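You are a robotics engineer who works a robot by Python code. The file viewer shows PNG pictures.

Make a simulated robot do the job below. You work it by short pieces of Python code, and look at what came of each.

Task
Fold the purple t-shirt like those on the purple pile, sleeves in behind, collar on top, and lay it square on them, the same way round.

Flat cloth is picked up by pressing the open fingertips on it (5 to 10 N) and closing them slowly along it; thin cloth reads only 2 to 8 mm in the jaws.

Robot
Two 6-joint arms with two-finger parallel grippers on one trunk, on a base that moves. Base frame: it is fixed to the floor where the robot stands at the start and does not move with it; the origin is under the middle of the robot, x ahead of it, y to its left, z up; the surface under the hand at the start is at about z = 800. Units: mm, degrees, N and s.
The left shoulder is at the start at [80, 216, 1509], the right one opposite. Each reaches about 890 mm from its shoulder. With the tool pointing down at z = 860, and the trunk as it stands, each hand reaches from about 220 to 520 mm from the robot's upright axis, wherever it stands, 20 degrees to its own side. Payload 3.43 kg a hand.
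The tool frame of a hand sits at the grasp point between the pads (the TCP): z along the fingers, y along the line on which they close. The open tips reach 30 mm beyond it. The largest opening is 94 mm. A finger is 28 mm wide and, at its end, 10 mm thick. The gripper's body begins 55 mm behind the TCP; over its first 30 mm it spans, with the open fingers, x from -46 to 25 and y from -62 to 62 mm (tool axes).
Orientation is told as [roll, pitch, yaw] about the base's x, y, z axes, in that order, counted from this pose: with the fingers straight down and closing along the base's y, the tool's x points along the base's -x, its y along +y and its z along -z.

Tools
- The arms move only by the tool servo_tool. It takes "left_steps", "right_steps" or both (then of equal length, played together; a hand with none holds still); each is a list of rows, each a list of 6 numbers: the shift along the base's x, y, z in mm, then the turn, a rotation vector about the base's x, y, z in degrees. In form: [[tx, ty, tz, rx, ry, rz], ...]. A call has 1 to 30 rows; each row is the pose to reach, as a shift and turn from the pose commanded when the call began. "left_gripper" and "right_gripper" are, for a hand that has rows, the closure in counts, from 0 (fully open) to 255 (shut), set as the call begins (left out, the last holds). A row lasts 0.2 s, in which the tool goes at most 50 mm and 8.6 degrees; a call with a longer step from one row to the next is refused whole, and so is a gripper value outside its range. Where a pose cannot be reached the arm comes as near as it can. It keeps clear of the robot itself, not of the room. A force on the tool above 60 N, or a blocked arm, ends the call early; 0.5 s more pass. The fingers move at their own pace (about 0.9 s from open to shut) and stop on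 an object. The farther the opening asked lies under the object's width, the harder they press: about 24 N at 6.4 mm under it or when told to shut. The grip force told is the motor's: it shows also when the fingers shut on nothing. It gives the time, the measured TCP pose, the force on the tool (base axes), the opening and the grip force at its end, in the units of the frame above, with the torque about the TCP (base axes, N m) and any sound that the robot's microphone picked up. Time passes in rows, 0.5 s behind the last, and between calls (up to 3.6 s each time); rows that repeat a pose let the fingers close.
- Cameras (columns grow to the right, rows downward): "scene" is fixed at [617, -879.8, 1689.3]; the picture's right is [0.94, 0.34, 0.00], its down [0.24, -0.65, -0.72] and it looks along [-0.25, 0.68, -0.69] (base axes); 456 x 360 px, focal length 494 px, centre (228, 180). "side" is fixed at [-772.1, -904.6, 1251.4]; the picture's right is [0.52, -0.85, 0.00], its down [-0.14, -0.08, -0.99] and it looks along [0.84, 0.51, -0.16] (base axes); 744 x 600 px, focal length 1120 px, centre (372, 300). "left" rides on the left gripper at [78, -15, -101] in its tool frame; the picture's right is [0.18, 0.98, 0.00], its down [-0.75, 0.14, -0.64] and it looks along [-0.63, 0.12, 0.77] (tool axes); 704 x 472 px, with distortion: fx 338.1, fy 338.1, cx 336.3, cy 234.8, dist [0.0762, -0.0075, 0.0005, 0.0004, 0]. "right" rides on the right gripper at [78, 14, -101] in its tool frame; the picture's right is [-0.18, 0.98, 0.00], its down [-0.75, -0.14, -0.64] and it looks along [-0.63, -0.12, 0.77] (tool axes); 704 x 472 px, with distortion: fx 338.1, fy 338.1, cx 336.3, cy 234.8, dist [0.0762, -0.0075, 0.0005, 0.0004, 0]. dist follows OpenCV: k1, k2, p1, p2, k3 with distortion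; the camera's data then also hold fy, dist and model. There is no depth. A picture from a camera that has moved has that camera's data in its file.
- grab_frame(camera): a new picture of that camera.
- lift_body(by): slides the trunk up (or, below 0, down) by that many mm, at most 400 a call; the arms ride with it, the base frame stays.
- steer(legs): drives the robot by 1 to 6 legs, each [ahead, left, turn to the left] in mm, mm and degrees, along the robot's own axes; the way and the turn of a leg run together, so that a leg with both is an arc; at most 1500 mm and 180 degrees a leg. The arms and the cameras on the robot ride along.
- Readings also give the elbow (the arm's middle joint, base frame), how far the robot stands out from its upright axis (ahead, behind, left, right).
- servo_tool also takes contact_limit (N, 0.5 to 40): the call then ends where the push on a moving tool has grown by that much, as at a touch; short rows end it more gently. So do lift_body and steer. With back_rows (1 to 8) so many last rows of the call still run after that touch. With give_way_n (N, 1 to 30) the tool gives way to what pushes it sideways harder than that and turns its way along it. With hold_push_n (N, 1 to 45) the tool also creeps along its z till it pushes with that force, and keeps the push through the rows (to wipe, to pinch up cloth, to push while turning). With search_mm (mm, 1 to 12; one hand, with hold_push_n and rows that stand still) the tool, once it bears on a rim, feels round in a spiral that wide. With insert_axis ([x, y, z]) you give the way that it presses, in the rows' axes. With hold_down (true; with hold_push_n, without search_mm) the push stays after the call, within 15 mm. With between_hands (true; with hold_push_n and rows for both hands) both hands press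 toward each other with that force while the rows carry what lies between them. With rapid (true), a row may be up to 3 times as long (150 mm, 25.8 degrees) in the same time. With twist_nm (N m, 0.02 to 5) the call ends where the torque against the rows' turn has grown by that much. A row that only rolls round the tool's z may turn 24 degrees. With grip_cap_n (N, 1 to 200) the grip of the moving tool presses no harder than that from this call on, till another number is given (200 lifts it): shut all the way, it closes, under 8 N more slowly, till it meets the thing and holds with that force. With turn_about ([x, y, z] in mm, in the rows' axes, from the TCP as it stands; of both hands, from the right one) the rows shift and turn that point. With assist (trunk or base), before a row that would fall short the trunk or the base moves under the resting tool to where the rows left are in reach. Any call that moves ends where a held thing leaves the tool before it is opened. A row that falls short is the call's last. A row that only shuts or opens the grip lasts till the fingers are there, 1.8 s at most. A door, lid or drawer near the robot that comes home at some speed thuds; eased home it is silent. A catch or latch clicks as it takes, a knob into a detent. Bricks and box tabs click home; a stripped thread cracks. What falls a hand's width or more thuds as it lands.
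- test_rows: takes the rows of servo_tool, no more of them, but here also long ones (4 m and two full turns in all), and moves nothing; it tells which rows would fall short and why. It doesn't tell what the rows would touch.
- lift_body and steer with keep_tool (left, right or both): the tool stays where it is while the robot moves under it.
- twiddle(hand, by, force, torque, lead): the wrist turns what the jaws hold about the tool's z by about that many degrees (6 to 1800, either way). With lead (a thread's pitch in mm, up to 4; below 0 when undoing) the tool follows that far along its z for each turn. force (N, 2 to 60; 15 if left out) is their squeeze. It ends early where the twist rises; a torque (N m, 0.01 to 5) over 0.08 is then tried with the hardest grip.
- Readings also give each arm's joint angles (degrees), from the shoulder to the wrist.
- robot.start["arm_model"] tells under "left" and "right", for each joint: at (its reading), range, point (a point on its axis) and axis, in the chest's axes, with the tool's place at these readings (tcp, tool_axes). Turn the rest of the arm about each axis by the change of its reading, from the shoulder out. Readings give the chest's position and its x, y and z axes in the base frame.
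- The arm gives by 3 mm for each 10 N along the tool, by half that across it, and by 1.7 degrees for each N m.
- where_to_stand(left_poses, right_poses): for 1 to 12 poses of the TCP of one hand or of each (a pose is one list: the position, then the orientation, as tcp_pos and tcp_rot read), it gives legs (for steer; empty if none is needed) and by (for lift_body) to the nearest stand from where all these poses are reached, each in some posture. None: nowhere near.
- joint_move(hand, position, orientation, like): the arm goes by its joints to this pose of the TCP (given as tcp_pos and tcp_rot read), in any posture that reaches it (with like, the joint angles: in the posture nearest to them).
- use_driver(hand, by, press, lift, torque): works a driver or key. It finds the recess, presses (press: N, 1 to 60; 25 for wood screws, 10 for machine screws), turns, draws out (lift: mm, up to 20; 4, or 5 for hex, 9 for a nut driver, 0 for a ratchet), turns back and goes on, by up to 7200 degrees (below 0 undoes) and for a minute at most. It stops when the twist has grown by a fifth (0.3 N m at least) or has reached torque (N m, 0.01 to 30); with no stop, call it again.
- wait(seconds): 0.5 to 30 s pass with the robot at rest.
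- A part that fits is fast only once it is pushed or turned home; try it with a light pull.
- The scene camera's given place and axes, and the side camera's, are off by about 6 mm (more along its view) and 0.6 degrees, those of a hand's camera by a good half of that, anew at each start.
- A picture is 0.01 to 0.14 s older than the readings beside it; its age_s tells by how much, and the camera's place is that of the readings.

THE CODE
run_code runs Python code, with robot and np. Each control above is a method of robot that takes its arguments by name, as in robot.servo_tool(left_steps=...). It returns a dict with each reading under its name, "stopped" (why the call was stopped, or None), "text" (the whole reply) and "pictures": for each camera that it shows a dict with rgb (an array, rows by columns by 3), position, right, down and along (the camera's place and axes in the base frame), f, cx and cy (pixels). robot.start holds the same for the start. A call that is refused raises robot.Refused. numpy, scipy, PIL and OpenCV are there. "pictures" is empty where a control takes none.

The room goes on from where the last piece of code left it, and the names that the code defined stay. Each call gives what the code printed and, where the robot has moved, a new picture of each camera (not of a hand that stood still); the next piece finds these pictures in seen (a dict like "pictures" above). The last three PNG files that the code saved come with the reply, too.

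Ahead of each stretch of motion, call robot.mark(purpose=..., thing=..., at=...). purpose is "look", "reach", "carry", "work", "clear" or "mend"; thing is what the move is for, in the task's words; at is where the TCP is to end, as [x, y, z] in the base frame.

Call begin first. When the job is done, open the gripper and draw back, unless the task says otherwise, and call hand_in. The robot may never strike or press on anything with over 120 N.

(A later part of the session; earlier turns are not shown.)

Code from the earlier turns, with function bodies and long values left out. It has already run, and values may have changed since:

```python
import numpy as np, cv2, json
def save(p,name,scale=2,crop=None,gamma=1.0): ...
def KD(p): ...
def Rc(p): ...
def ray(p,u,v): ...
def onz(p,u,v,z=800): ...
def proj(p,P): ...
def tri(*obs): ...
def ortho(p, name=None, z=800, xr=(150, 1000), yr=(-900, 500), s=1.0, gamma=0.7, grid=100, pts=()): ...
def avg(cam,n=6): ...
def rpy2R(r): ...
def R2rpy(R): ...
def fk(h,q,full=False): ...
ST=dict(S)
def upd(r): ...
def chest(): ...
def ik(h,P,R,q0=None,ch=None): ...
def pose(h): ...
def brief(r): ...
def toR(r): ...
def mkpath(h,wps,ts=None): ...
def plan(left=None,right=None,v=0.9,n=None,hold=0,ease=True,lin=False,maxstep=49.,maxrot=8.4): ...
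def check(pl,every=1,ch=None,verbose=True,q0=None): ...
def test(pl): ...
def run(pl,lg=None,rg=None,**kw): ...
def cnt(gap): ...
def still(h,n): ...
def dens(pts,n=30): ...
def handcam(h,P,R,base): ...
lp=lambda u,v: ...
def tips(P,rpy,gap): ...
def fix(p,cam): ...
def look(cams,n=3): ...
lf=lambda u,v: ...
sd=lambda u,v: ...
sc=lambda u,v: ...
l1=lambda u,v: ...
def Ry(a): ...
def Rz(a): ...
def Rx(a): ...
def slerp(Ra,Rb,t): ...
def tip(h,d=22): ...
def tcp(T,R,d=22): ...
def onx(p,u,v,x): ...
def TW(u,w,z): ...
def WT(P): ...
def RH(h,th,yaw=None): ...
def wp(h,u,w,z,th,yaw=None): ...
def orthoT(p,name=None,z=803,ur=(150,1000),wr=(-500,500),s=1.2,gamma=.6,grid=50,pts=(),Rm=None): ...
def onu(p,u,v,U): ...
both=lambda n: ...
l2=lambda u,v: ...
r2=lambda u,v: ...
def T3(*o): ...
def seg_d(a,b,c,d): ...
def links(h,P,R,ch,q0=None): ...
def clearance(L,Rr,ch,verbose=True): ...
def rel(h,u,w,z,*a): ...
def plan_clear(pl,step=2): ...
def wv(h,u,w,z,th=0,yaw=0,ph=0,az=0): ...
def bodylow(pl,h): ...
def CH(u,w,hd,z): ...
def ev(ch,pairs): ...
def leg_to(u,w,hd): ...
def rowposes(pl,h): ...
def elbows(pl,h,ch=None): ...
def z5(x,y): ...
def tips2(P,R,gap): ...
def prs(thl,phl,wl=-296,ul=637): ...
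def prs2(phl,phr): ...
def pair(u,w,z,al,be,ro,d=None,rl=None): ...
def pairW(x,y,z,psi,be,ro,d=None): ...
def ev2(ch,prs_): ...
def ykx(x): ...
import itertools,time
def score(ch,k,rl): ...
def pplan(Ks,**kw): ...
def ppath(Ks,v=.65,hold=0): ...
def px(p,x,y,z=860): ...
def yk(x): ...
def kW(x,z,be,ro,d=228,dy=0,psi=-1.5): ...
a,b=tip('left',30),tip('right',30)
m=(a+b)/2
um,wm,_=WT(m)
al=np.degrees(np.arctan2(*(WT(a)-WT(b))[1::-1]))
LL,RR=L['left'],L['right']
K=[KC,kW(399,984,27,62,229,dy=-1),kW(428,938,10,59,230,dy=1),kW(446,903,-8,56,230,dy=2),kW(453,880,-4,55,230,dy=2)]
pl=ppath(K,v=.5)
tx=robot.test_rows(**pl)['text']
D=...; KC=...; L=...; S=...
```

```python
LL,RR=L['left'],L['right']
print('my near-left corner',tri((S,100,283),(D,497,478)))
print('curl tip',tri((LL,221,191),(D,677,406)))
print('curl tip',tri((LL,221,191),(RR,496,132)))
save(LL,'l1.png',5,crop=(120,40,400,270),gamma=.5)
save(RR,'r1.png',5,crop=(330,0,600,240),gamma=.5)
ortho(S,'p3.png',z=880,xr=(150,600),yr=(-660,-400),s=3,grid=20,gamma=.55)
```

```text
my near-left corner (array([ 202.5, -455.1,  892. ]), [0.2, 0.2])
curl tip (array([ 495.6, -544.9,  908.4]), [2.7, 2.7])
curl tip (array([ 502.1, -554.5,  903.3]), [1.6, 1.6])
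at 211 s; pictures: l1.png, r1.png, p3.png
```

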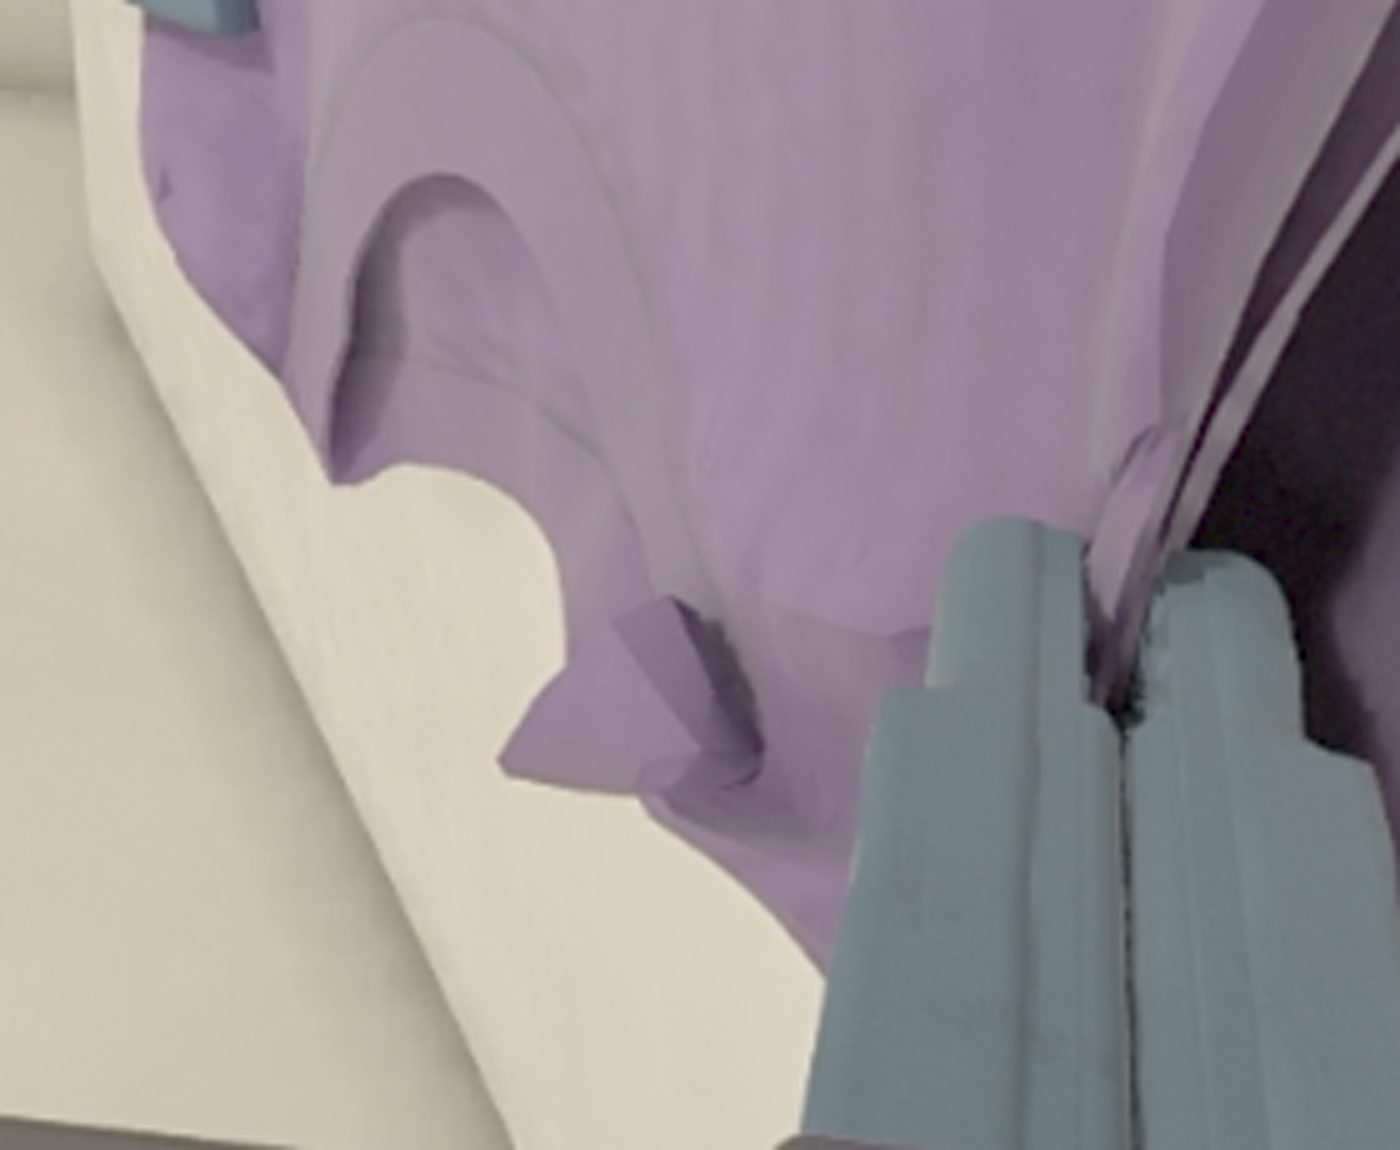

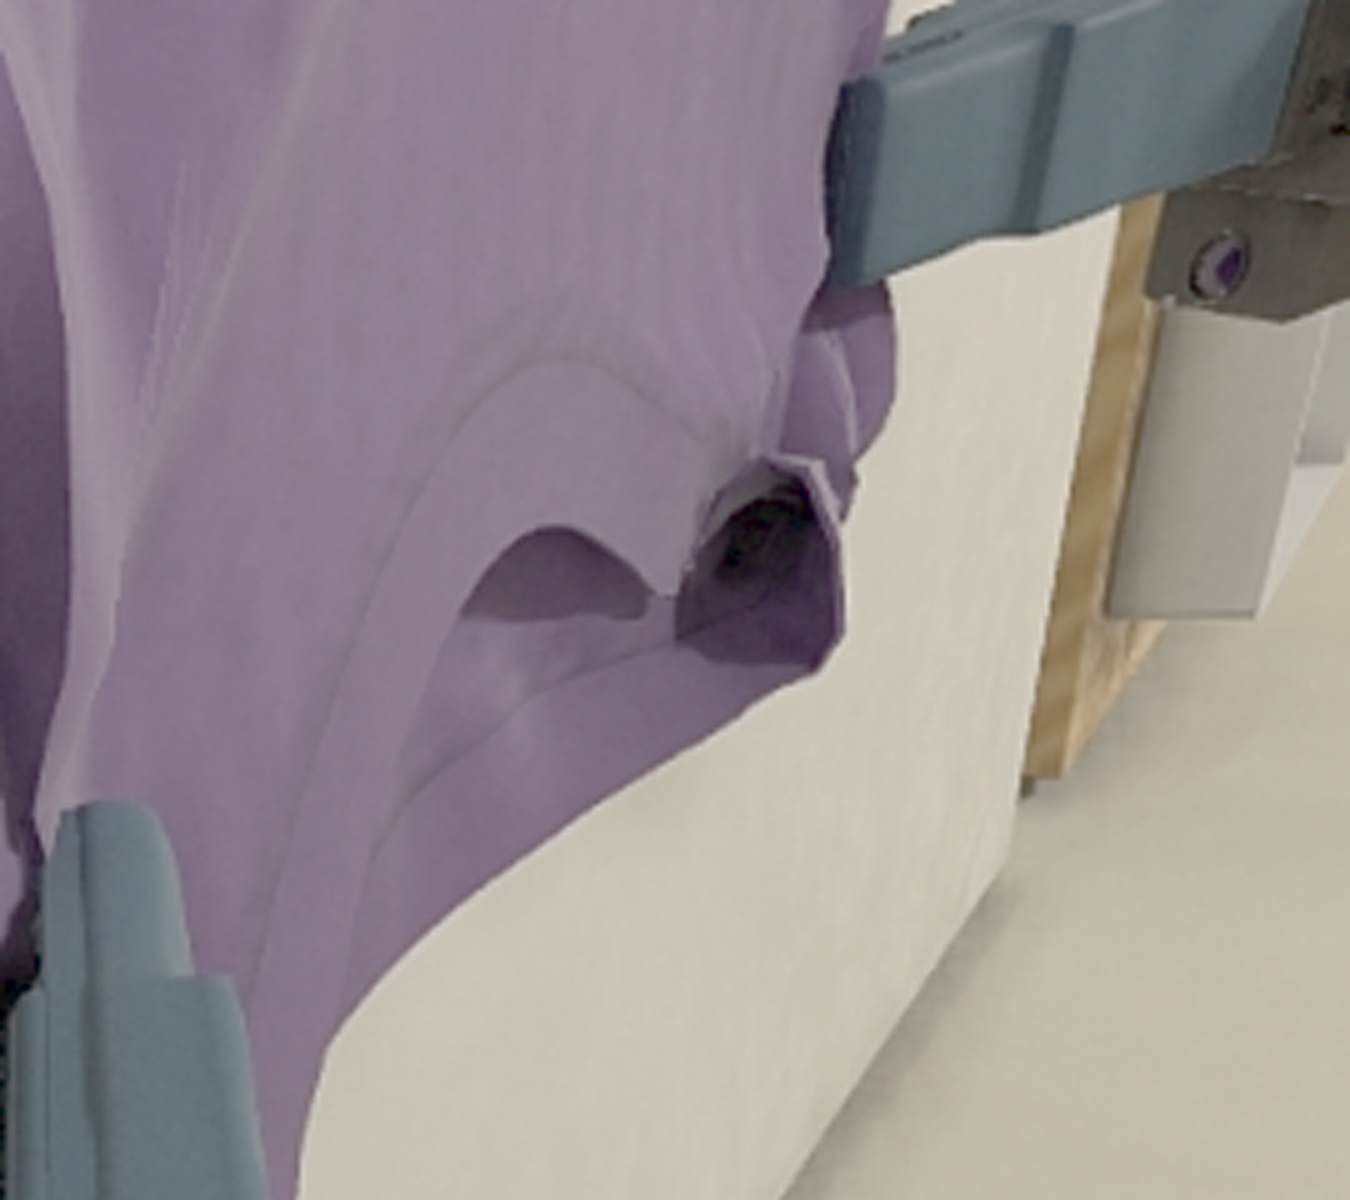

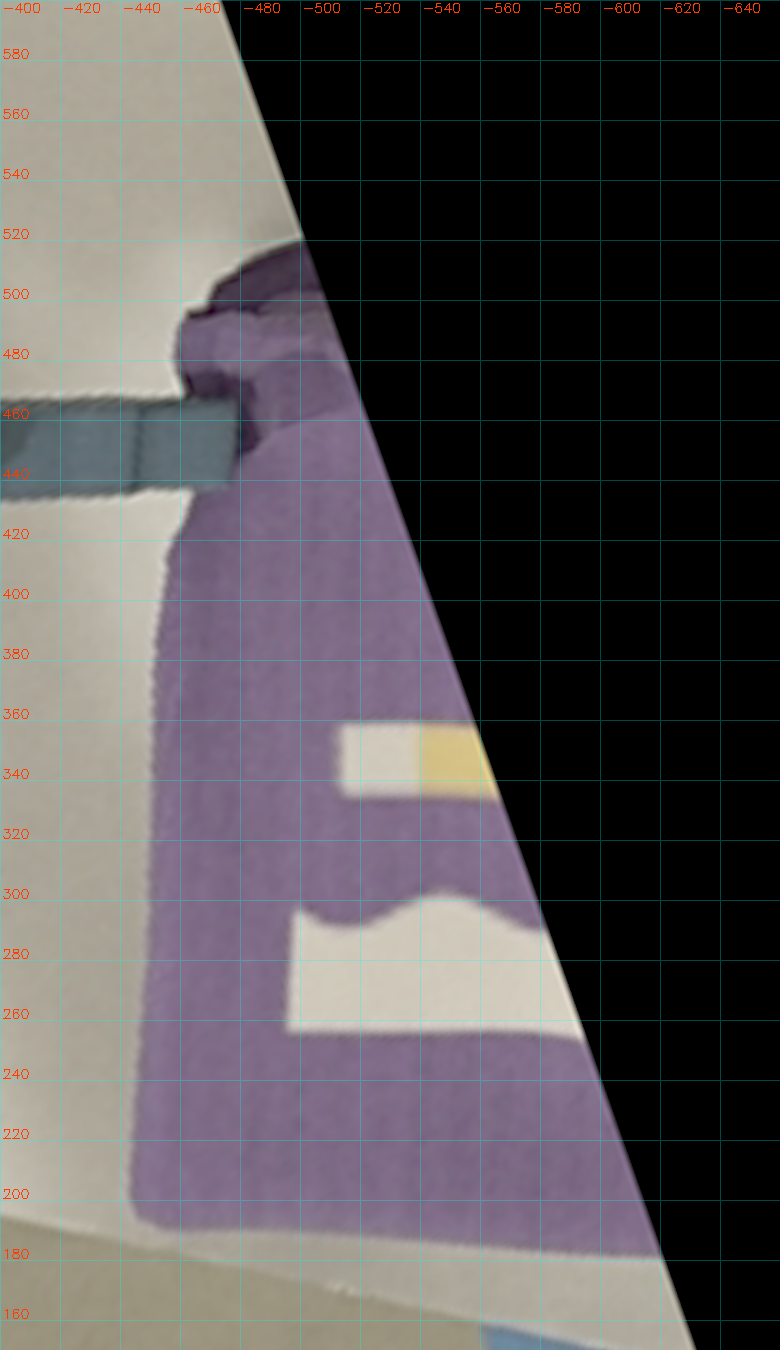

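```python
def wW(h,x,y,z,be,ro,psi=-1.5):
    u,w,_=WT(np.array([x,y,z])); return wv(h,u,w,z,(-ro if h=='left' else ro),-90,-be,psi+102.5)
print(tip('left',30),tip('right',30))
pl=plan(left=[wW('left',456,-462,882,-2,55),wW('left',455,-438,890,0,53),wW('left',450,-440,925,6,45),wW('left',442,-505,935,15,32)],v=.55)
pl={'left_steps':[[0,0,1,0,0,0],[0,1,3,0,0,0]]+pl['left_steps']}
print(np.round(pl['left_steps'],1))
check(pl)
tx=robot.test_rows(**pl)['text'];print(tx[:300])
```

```text
[ 455.8 -480.9  879.5] [ 449.6 -709.9  880.9]
[[  0.    0.    1.    0.    0.    0. ]
 [  0.    1.    3.    0.    0.    0. ]
 [ -0.2   8.2   0.8   0.1  -1.    0.1]
 [ -1.   30.1   5.2   0.9  -3.    0.3]
 [ -3.3  42.   18.4   3.7  -5.5   0.3]
 [ -6.9  39.9  39.7   7.4  -8.4   0.4]
 [-10.6  35.8  51.6  11.1 -11.3   0.6]
 [-14.2  22.1  57.4  14.9 -14.    1.2]
 [-17.9  -1.2  61.4  18.7 -16.8   1.8]
 [-20.8 -23.1  62.8  21.5 -18.8   2.3]
 [-22.  -32.6  63.   22.6 -19.6   2.5]]
left rows 11 max err 0.0 at 0 qend [   2.2   33.2    0.    87.2   33.4 -103.7    7.3] max dq 10.0
every row is in reach
at 211 s; pictures: scene, side
```

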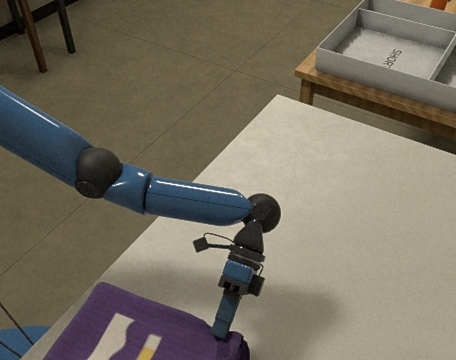

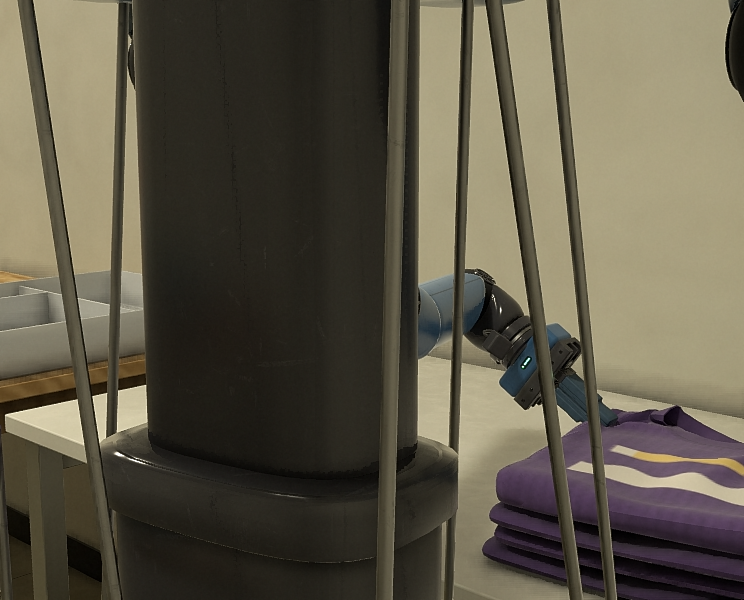

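```python
pl['left_steps'][0]=[0,0,0.5,0,0,0]; pl['left_steps'][1]=[0,1,1,0,0,0]; pl['left_steps'][2][2]=1.5
robot.mark(purpose="clear",thing="folded purple t-shirt",at=[436,-489,960])
r=run(pl,lg=cnt(22))
L=look(['side','scene','left','right'],3)
S,D,LL,RR=L['scene'],L['side'],L['left'],L['right']
save(LL,'l1.png',2,gamma=.5)
save(RR,'r1.png',5,crop=(330,0,600,240),gamma=.5)
save(D,'sd.png',4.5,crop=(440,340,744,600),gamma=.5)
```

```text
t 213.5 stopped: None
  left [435.9, -488.6, 960.2] [-32.0, -15.1, -1.3] F [1.0, 1.4, 0.2] gap 22.0 gf 0.1 q [2.2, 33.1, 0.0, 87.5, 33.4, -103.7, 7.5]
  right [450.5, -734.2, 897.6] [55.5, 3.9, -1.6] F [-3.1, -0.6, -3.0] gap 5.8 gf 23.5 q [6.6, 47.0, 0.0, 41.0, 54.9, -97.2, -2.6]
  chest [-216.5, -590.1, 1281.4] [-218.0, -591.6, -2.3]
  wall 102.8
at 214 s; pictures: scene, left, side, l1.png, r1.png, sd.png
```

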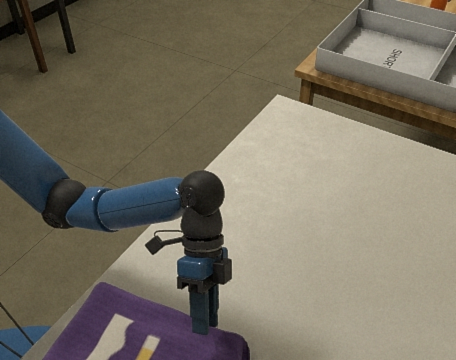

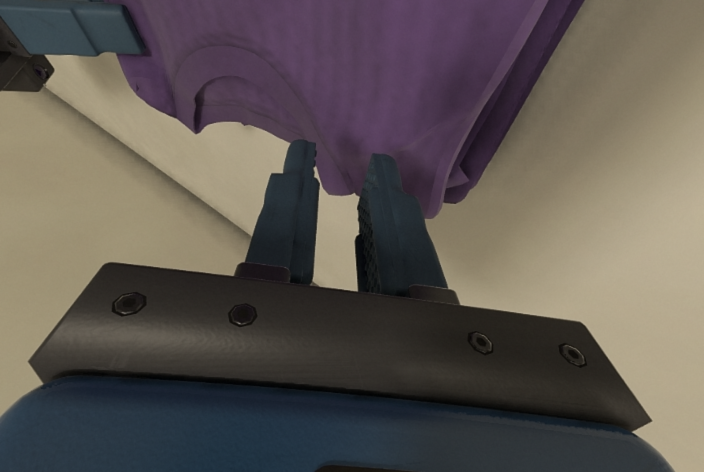

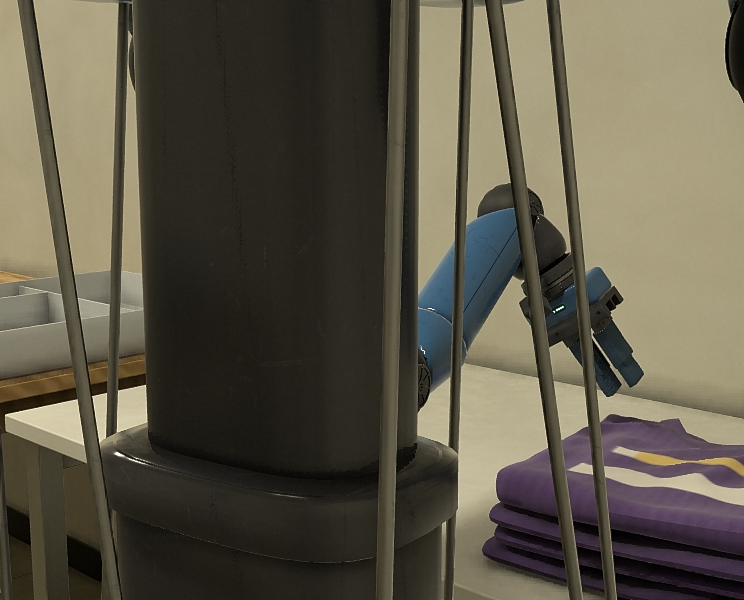

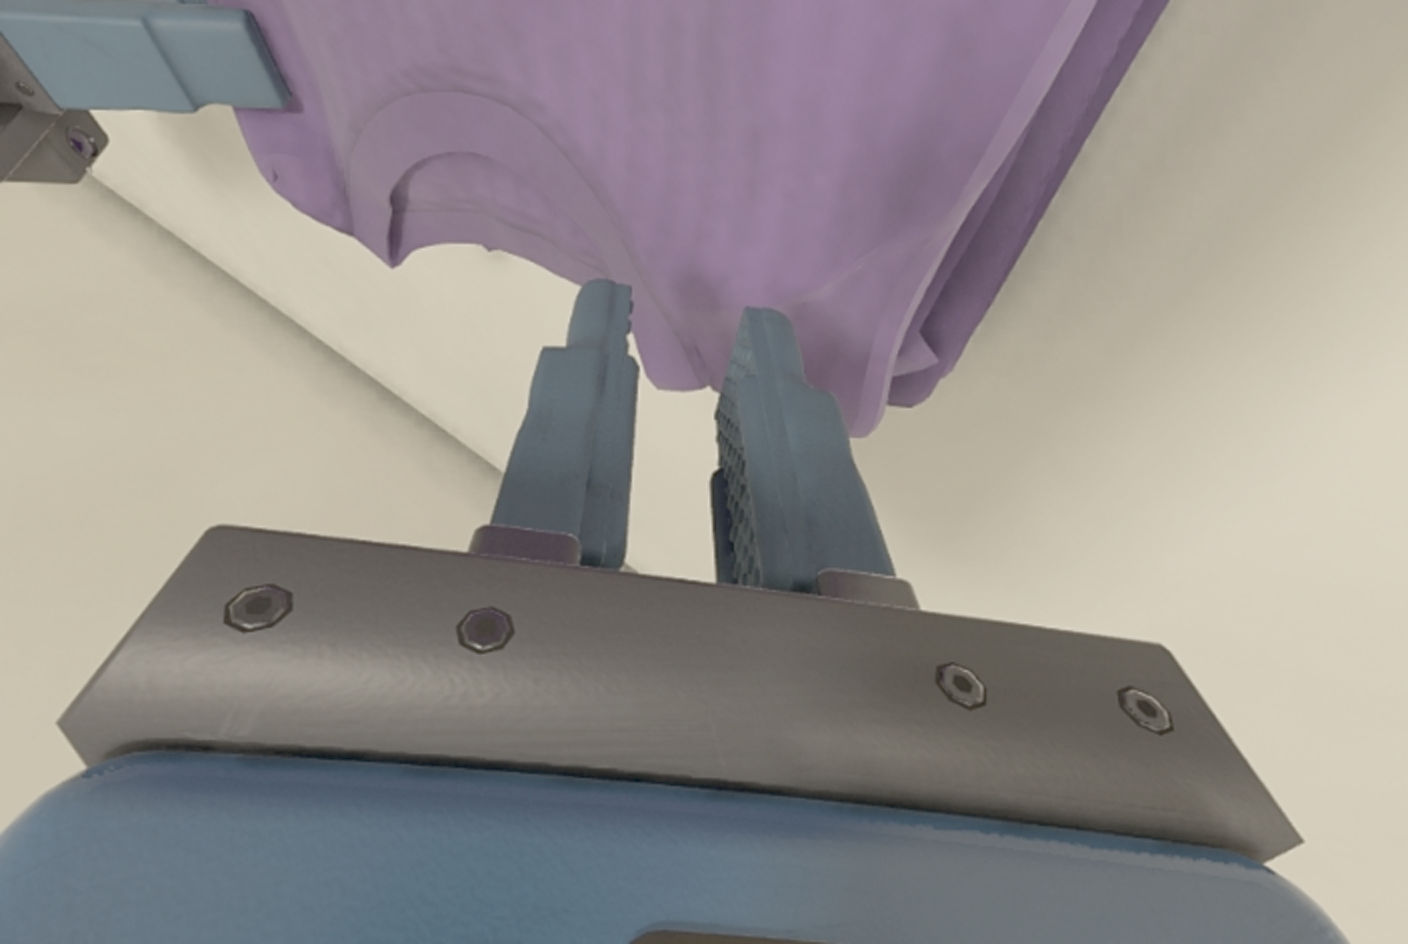

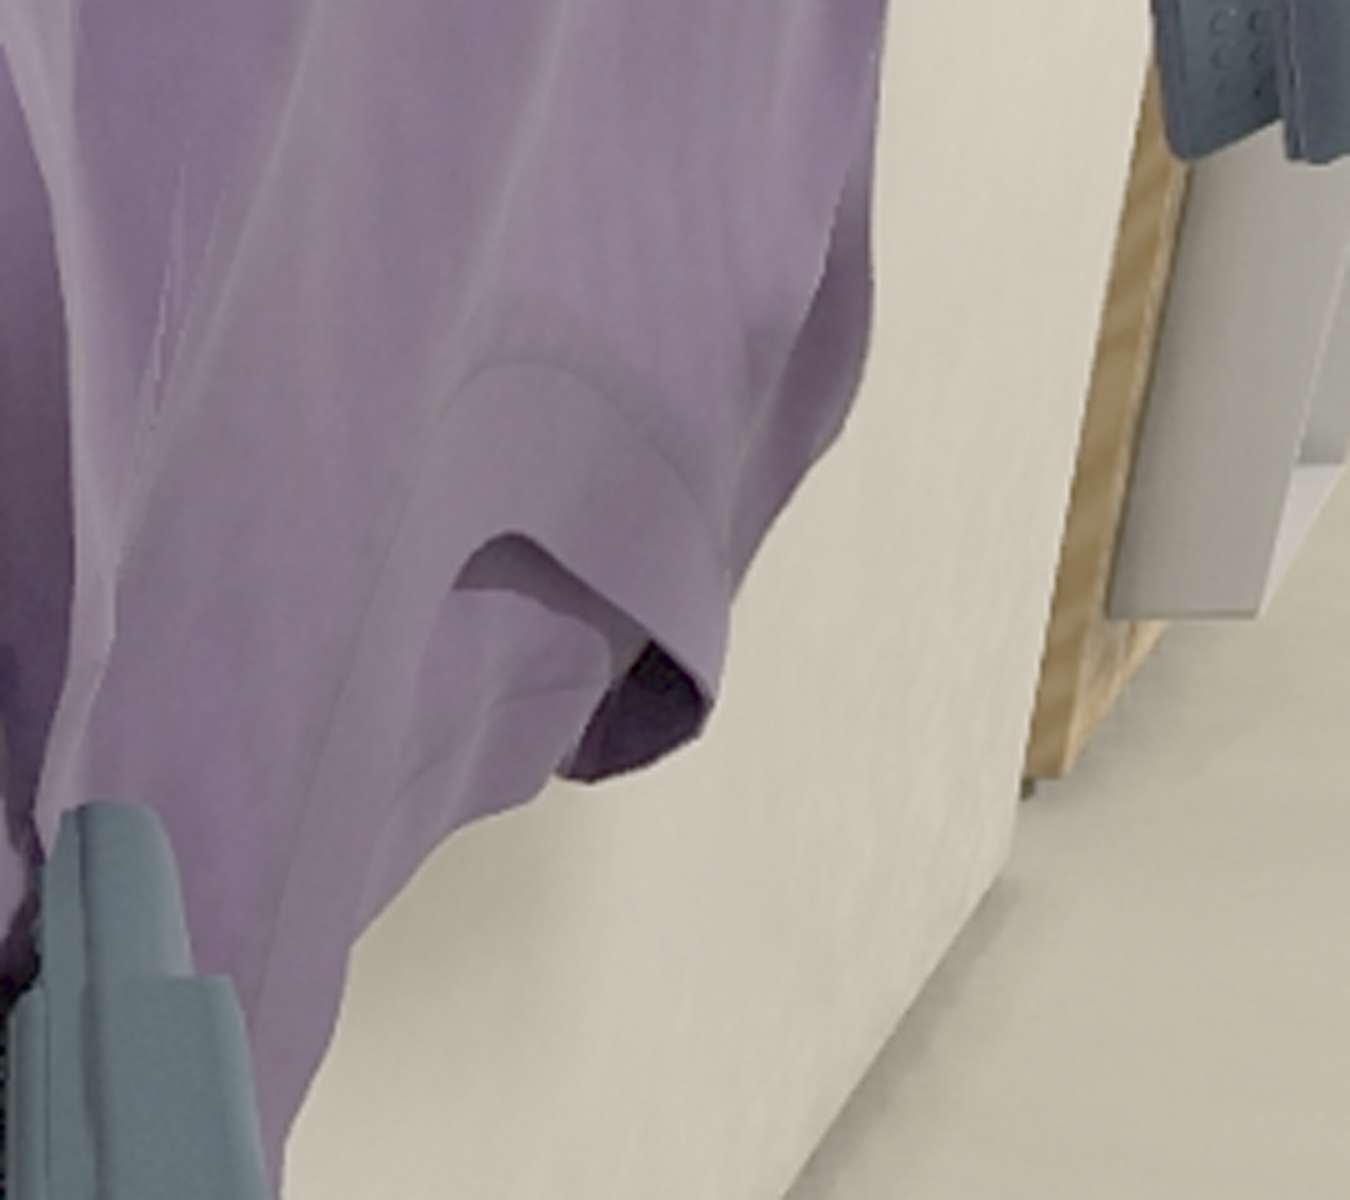

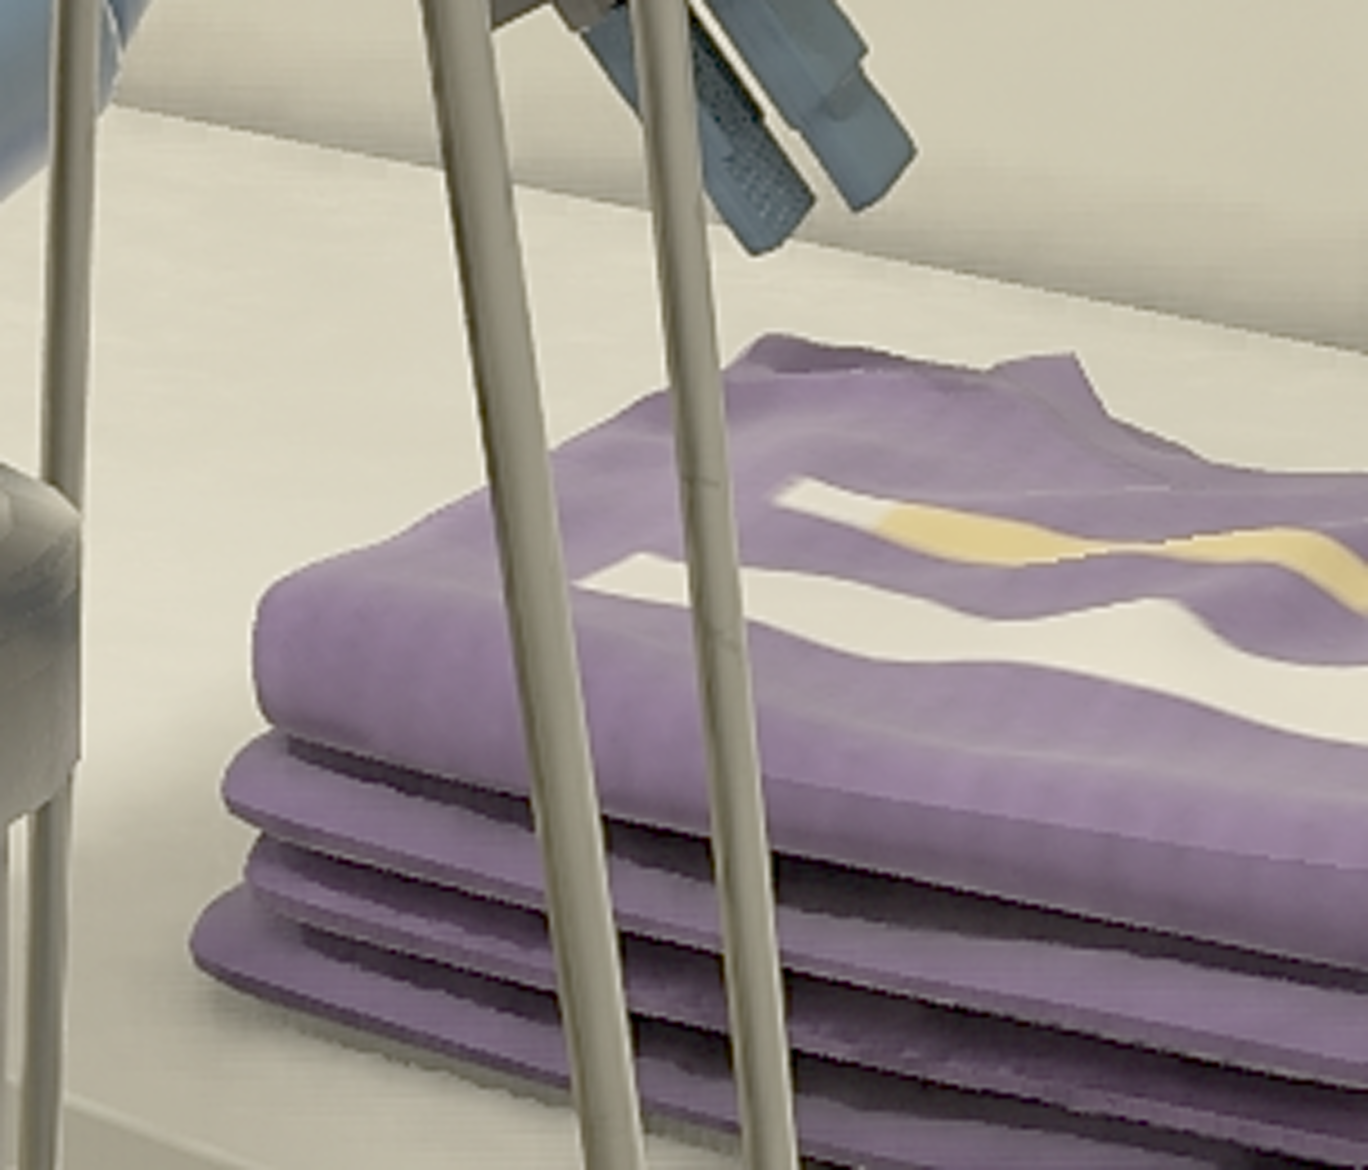

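```python
pl=plan(right=[wW('right',449,-729,883,-2,55),wW('right',448,-754,891,0,53),wW('right',430,-775,935,3,47)],v=.55)
pl={'right_steps':[[0,0,.5,0,0,0],[0,-1,1,0,0,0]]+pl['right_steps']}
print(np.round(pl['right_steps'],1)); check(pl)
tx=robot.test_rows(**pl)['text'];print(tx[:300])
if 'short' not in tx:
    robot.mark(purpose="clear",thing="folded purple t-shirt",at=[429,-797,955])
    r=run(pl,rg=cnt(22))
    L=look(['side','scene','left','right'],3)
    S,D,LL,RR=L['scene'],L['side'],L['left'],L['right']
    save(LL,'l1.png',2,gamma=.5)
    save(RR,'r1.png',2,gamma=.5)
```

```text
[[  0.    0.    0.5   0.    0.    0. ]
 [  0.   -1.    1.    0.    0.    0. ]
 [ -0.9 -11.4   1.2  -0.3  -1.1   0.1]
 [ -2.5 -37.2   7.7  -1.9  -3.2   0.2]
 [ -6.3 -52.4  21.5  -4.5  -4.7   0.2]
 [-16.2 -61.5  44.7  -7.4  -6.    0.2]
 [-22.1 -62.7  57.8  -8.7  -6.6   0.2]]
right rows 7 max err 0.0 at 0 qend [  11.5   41.     0.    66.9   49.8 -108.9    3.1] max dq 10.0
every row is in reach
t 216.2 stopped: None
  left [436.6, -488.6, 959.6] [-32.1, -15.0, -1.4] F [0.5, 1.8, -0.7] gap 22.0 gf 0.0 q [2.2, 33.2, 0.0, 87.3, 33.5, -103.7, 7.4]
  right [428.8, -797.0, 955.7] [46.7, -2.9, -1.5] F [-3.4, -1.3, -2.2] gap 21.8 gf 0.1 q [11.4, 41.0, 0.0, 67.2, 49.5, -109.1, 3.3]
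  chest [-216.0, -590.0, 1281.3] [-218.0, -591.6, -2.3]
  wall 55.6
at 216 s; pictures: scene, right, side, l1.png, r1.png
```

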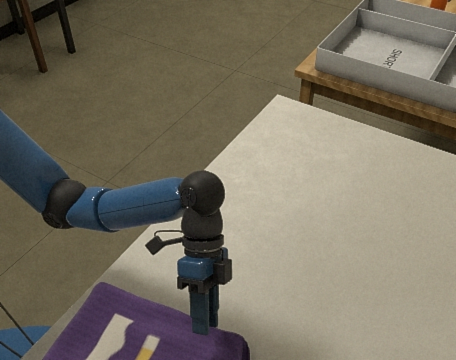

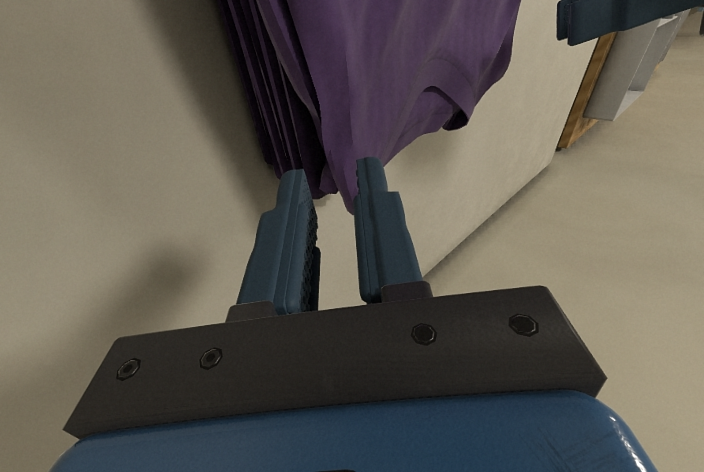

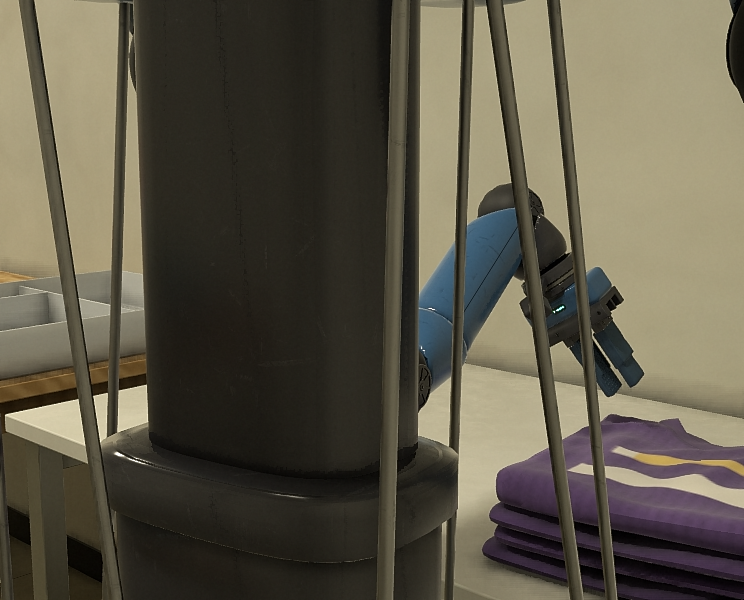

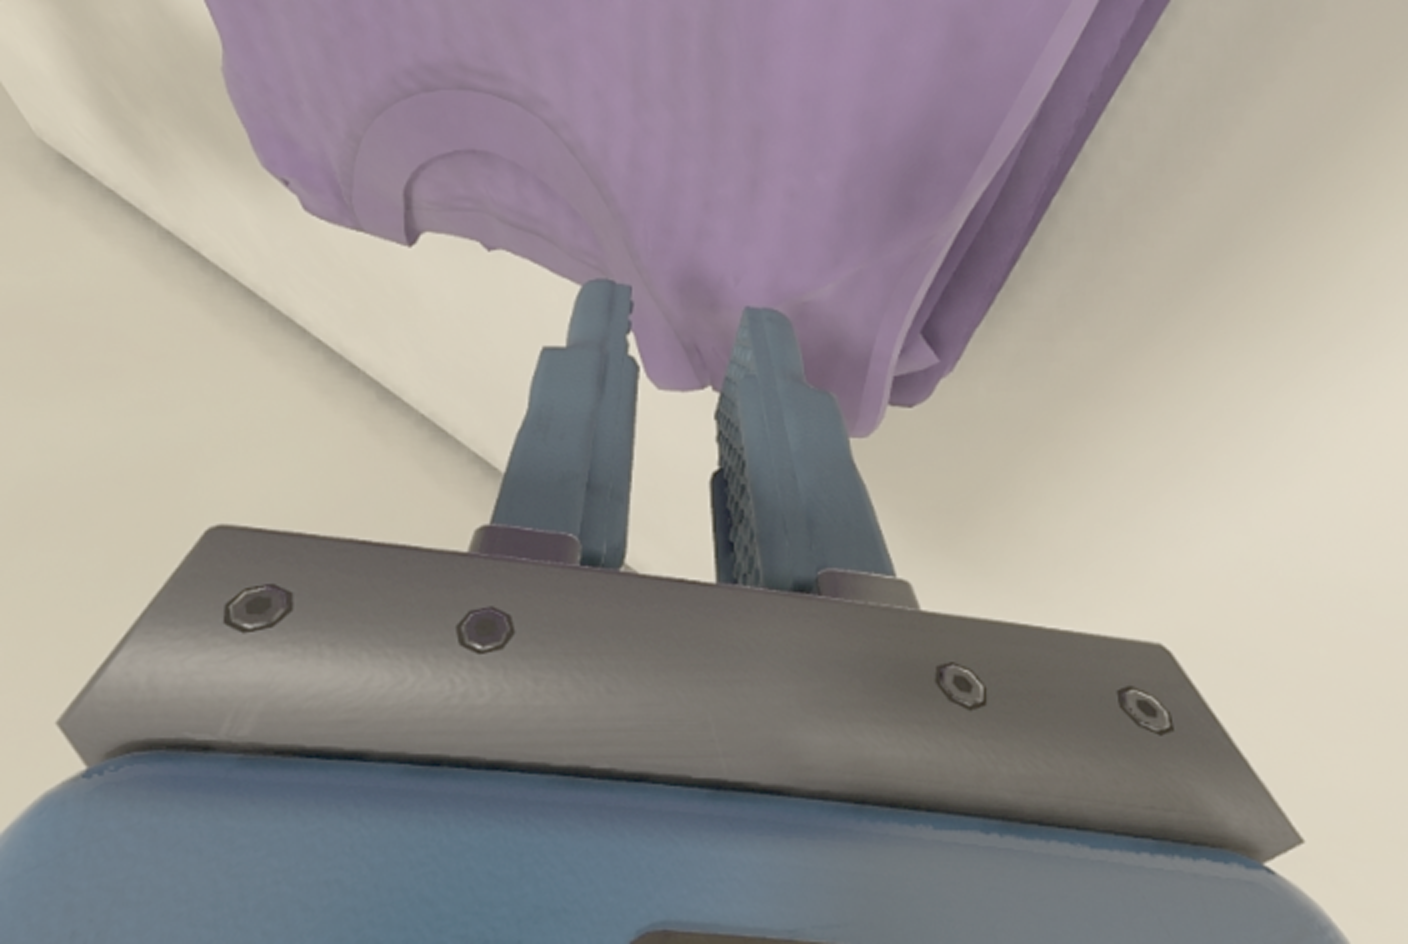

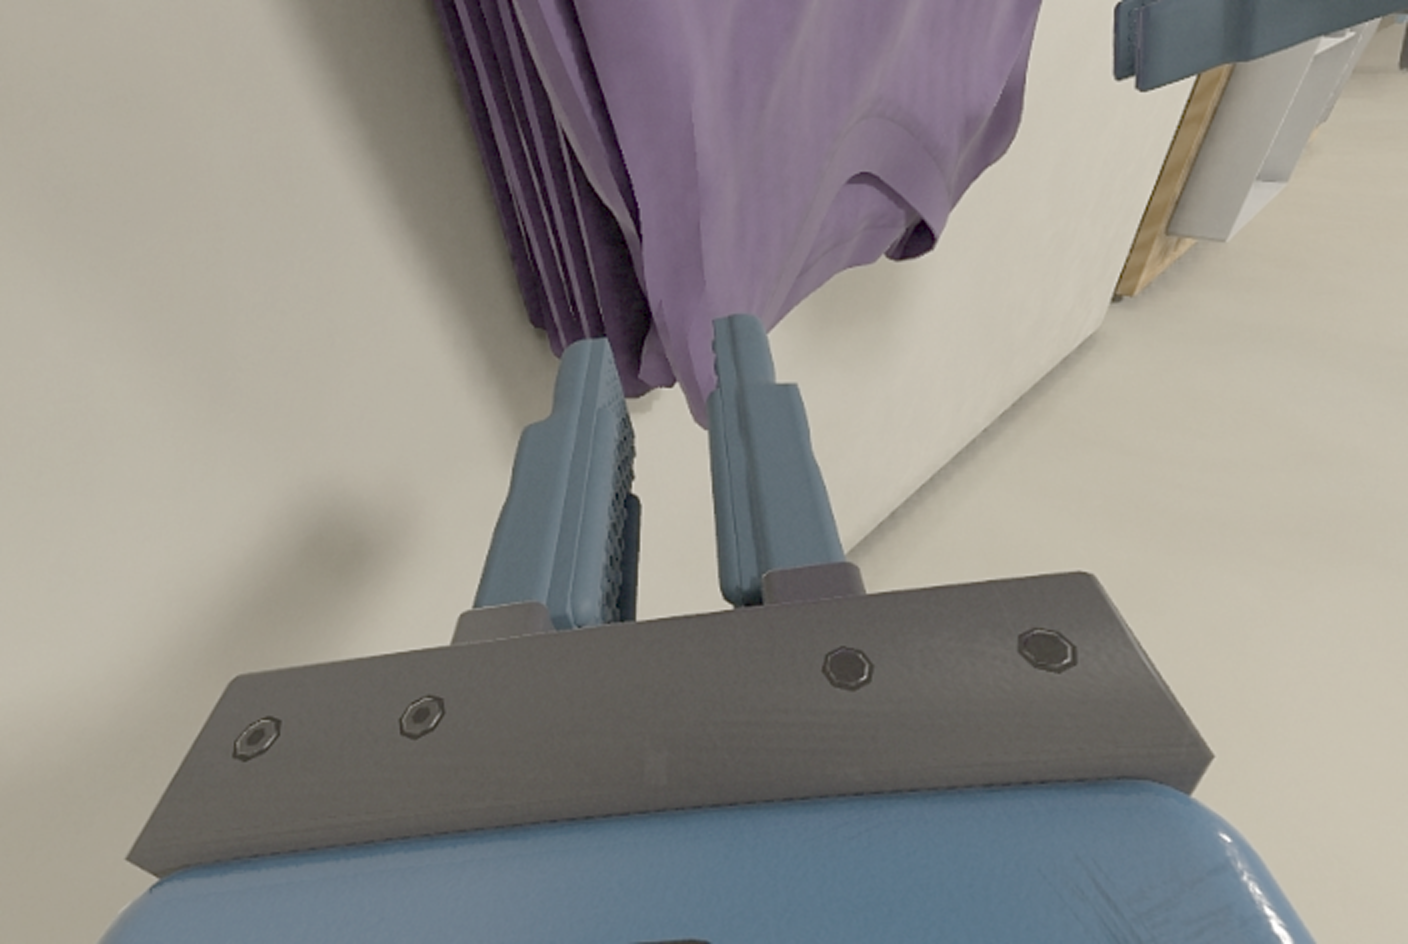

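```python
def camat(h,P,R):
    p=dict(L[h]); P0_,R0_=pose(h); dR=R@R0_.T
    p['position']=P+dR@(np.array(p['position'])-P0_)
    for k in('right','down','along'): p[k]=dR@np.array(p[k])
    return p
G=[np.array([x,y,885.]) for x in np.linspace(190,535,8) for y in np.linspace(-455,-735,6)]
res=[]
for x,dy,z,be,ro in itertools.product((160,210,260),(170,240),(980,1030,1080),(10,20,30),(30,45,60)):
    P,R=wW('right',x,-592-dy,z,be,ro); q,e_=ik('right',P,R,np.array(ST['right_joint angles']),chest())
    if e_>.3 or abs(q[5])>113 or q[3]>145: continue
    c=camat('right',P,R); n=0
    for g in G:
        if (g-c['position'])@c['along']<30: continue
        a,b=np.ravel(proj(c,g))[:2]; n+= (0<a<704 and 0<b<290)
    res.append((n,x,dy,z,be,ro,np.round(q).tolist()))
res.sort(reverse=True)
for r_ in res[:10]: print(r_)
```

```text
(np.int64(41), 210, 170, 980, 30, 60, [26.0, 3.0, 0.0, 124.0, 74.0, -113.0, -2.0])
(np.int64(36), 260, 170, 980, 30, 60, [22.0, 9.0, 0.0, 116.0, 72.0, -110.0, -3.0])
(np.int64(34), 260, 170, 980, 30, 45, [18.0, 8.0, 0.0, 127.0, 57.0, -111.0, 2.0])
(np.int64(33), 260, 170, 1030, 30, 60, [22.0, 14.0, 0.0, 120.0, 75.0, -112.0, 6.0])
at 216 s; pictures: none, as the robot has not moved
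```

```python
ch=(chest()[0]+[0,0,200],chest()[1]); res=[]
for x,dy,z,be,ro in itertools.product((180,220,260),(110,170),(1060,1100,1135),(0,8,16),(15,30,45)):
    P,R=wW('right',x,-592-dy,z,be,ro); q,e_=ik('right',P,R,np.array(ST['right_joint angles']),ch)
    if e_>.3 or abs(q[5])>113.5 or q[3]>145: continue
    c=camat('right',P,R); n=0
    for g in G:
        if (g-c['position'])@c['along']<30: continue
        a,b=np.ravel(proj(c,g))[:2]; n+= (0<a<704 and 0<b<285)
    res.append((int(n),z,x,dy,be,ro,np.round(q).tolist()))
res.sort(reverse=True)
for r_ in res[:14]: print(r_)
```

```text
(45, 1135, 180, 110, 16, 45, [10.0, -4.0, 0.0, 134.0, 53.0, -113.0, 12.0])
(45, 1060, 180, 110, 16, 15, [-13.0, -8.0, 0.0, 134.0, 12.0, -108.0, 15.0])
(44, 1100, 180, 110, 16, 45, [10.0, -7.0, 0.0, 130.0, 50.0, -109.0, 6.0])
(44, 1100, 180, 110, 16, 30, [-0.0, -6.0, 0.0, 136.0, 33.0, -111.0, 12.0])
(44, 1060, 180, 170, 16, 45, [21.0, -6.0, 0.0, 122.0, 52.0, -111.0, -7.0])
(44, 1060, 180, 110, 16, 30, [-0.0, -9.0, 0.0, 132.0, 31.0, -104.0, 8.0])
(44, 1060, 180, 110, 8, 30, [-0.0, -4.0, 0.0, 128.0, 33.0, -112.0, 13.0])
(43, 1060, 180, 170, 16, 30, [12.0, -8.0, 0.0, 130.0, 35.0, -110.0, -1.0])
(43, 1060, 180, 110, 16, 45, [10.0, -9.0, 0.0, 124.0, 49.0, -103.0, 0.0])
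(42, 1060, 180, 170, 16, 15, [0.0, -8.0, 0.0, 135.0, 16.0, -110.0, 5.0])
(41, 1100, 220, 110, 8, 45, [8.0, 3.0, 0.0, 120.0, 51.0, -113.0, 14.0])
(41, 1060, 220, 110, 8, 45, [8.0, 1.0, 0.0, 115.0, 49.0, -108.0, 8.0])
(41, 1060, 220, 110, 8, 30, [-1.0, 2.0, 0.0, 121.0, 32.0, -112.0, 13.0])
(41, 1060, 180, 110, 8, 45, [9.0, -6.0, 0.0, 122.0, 49.0, -109.0, 7.0])
at 216 s; pictures: none, as the robot has not moved
```

```python
robot.mark(purpose="clear",thing="folded purple t-shirt on the purple pile",at=[175,-590,1130])
r=upd(robot.lift_body(by=200)); brief(r)
UP=look(['left','right'],3)
pl=plan(left=[wW('left',180,-478,1110,17,36)],right=[wW('right',176,-706,1110,17,38)],v=.9)
check(pl); plan_clear(pl,2)
tx=robot.test_rows(**pl)['text'];print(tx[:300])
if 'short' not in tx:
    r=run(pl,lg=0,rg=0)
L=look(['side','scene','left','right'],4)
S,D,LL,RR=L['scene'],L['side'],L['left'],L['right']
save(LL,'l1.png',2,gamma=.55)
save(RR,'r1.png',2,gamma=.55)
save(D,'sd.png',4.5,crop=(440,380,744,600),gamma=.5)
```

```text
t 219.2 stopped: None
  left [436.1, -488.8, 1159.1] [-32.1, -15.0, -1.4] F [2.3, 0.3, -1.5] gap 22.0 gf 0.0 q [2.2, 33.1, 0.0, 87.4, 33.5, -103.6, 7.4]
  right [428.4, -797.4, 1154.2] [46.7, -2.9, -1.5] F [-2.2, -1.7, -1.7] gap 21.8 gf 0.0 q [11.4, 41.0, 0.0, 67.0, 49.5, -109.0, 3.2]
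  chest [-216.2, -590.1, 1481.3] [-218.1, -591.6, -2.3]
left rows 8 max err 0.0 at 0 qend [  11.1   -7.2    0.   137.    42.5 -113.3    7.4] max dq 9.0
right rows 8 max err 0.0 at 0 qend [   6.4   -6.5    0.   135.3   43.2 -110.7    9.3] max dq 13.0
clearances [206, 192, 178, 170]
every row is in reach
t 221.3 stopped: None
  left [173.1, -460.0, 1133.8] [-36.0, -17.1, -1.0] F [1.1, 0.9, 0.2] gap 93.5 gf 0.1 q [11.1, -7.4, 0.0, 137.3, 42.4, -113.1, 7.7]
  right [168.3, -723.8, 1134.0] [37.8, -17.1, -1.2] F [-3.2, -0.7, -1.9] gap 93.8 gf 0.1 q [6.2, -6.4, 0.0, 135.6, 43.0, -111.0, 9.5]
  chest [-216.3, -590.1, 1481.3] [-218.0, -591.6, -2.3]
  wall 1.7
at 221 s; pictures: scene, right, left, side, l1.png, r1.png, sd.png
```

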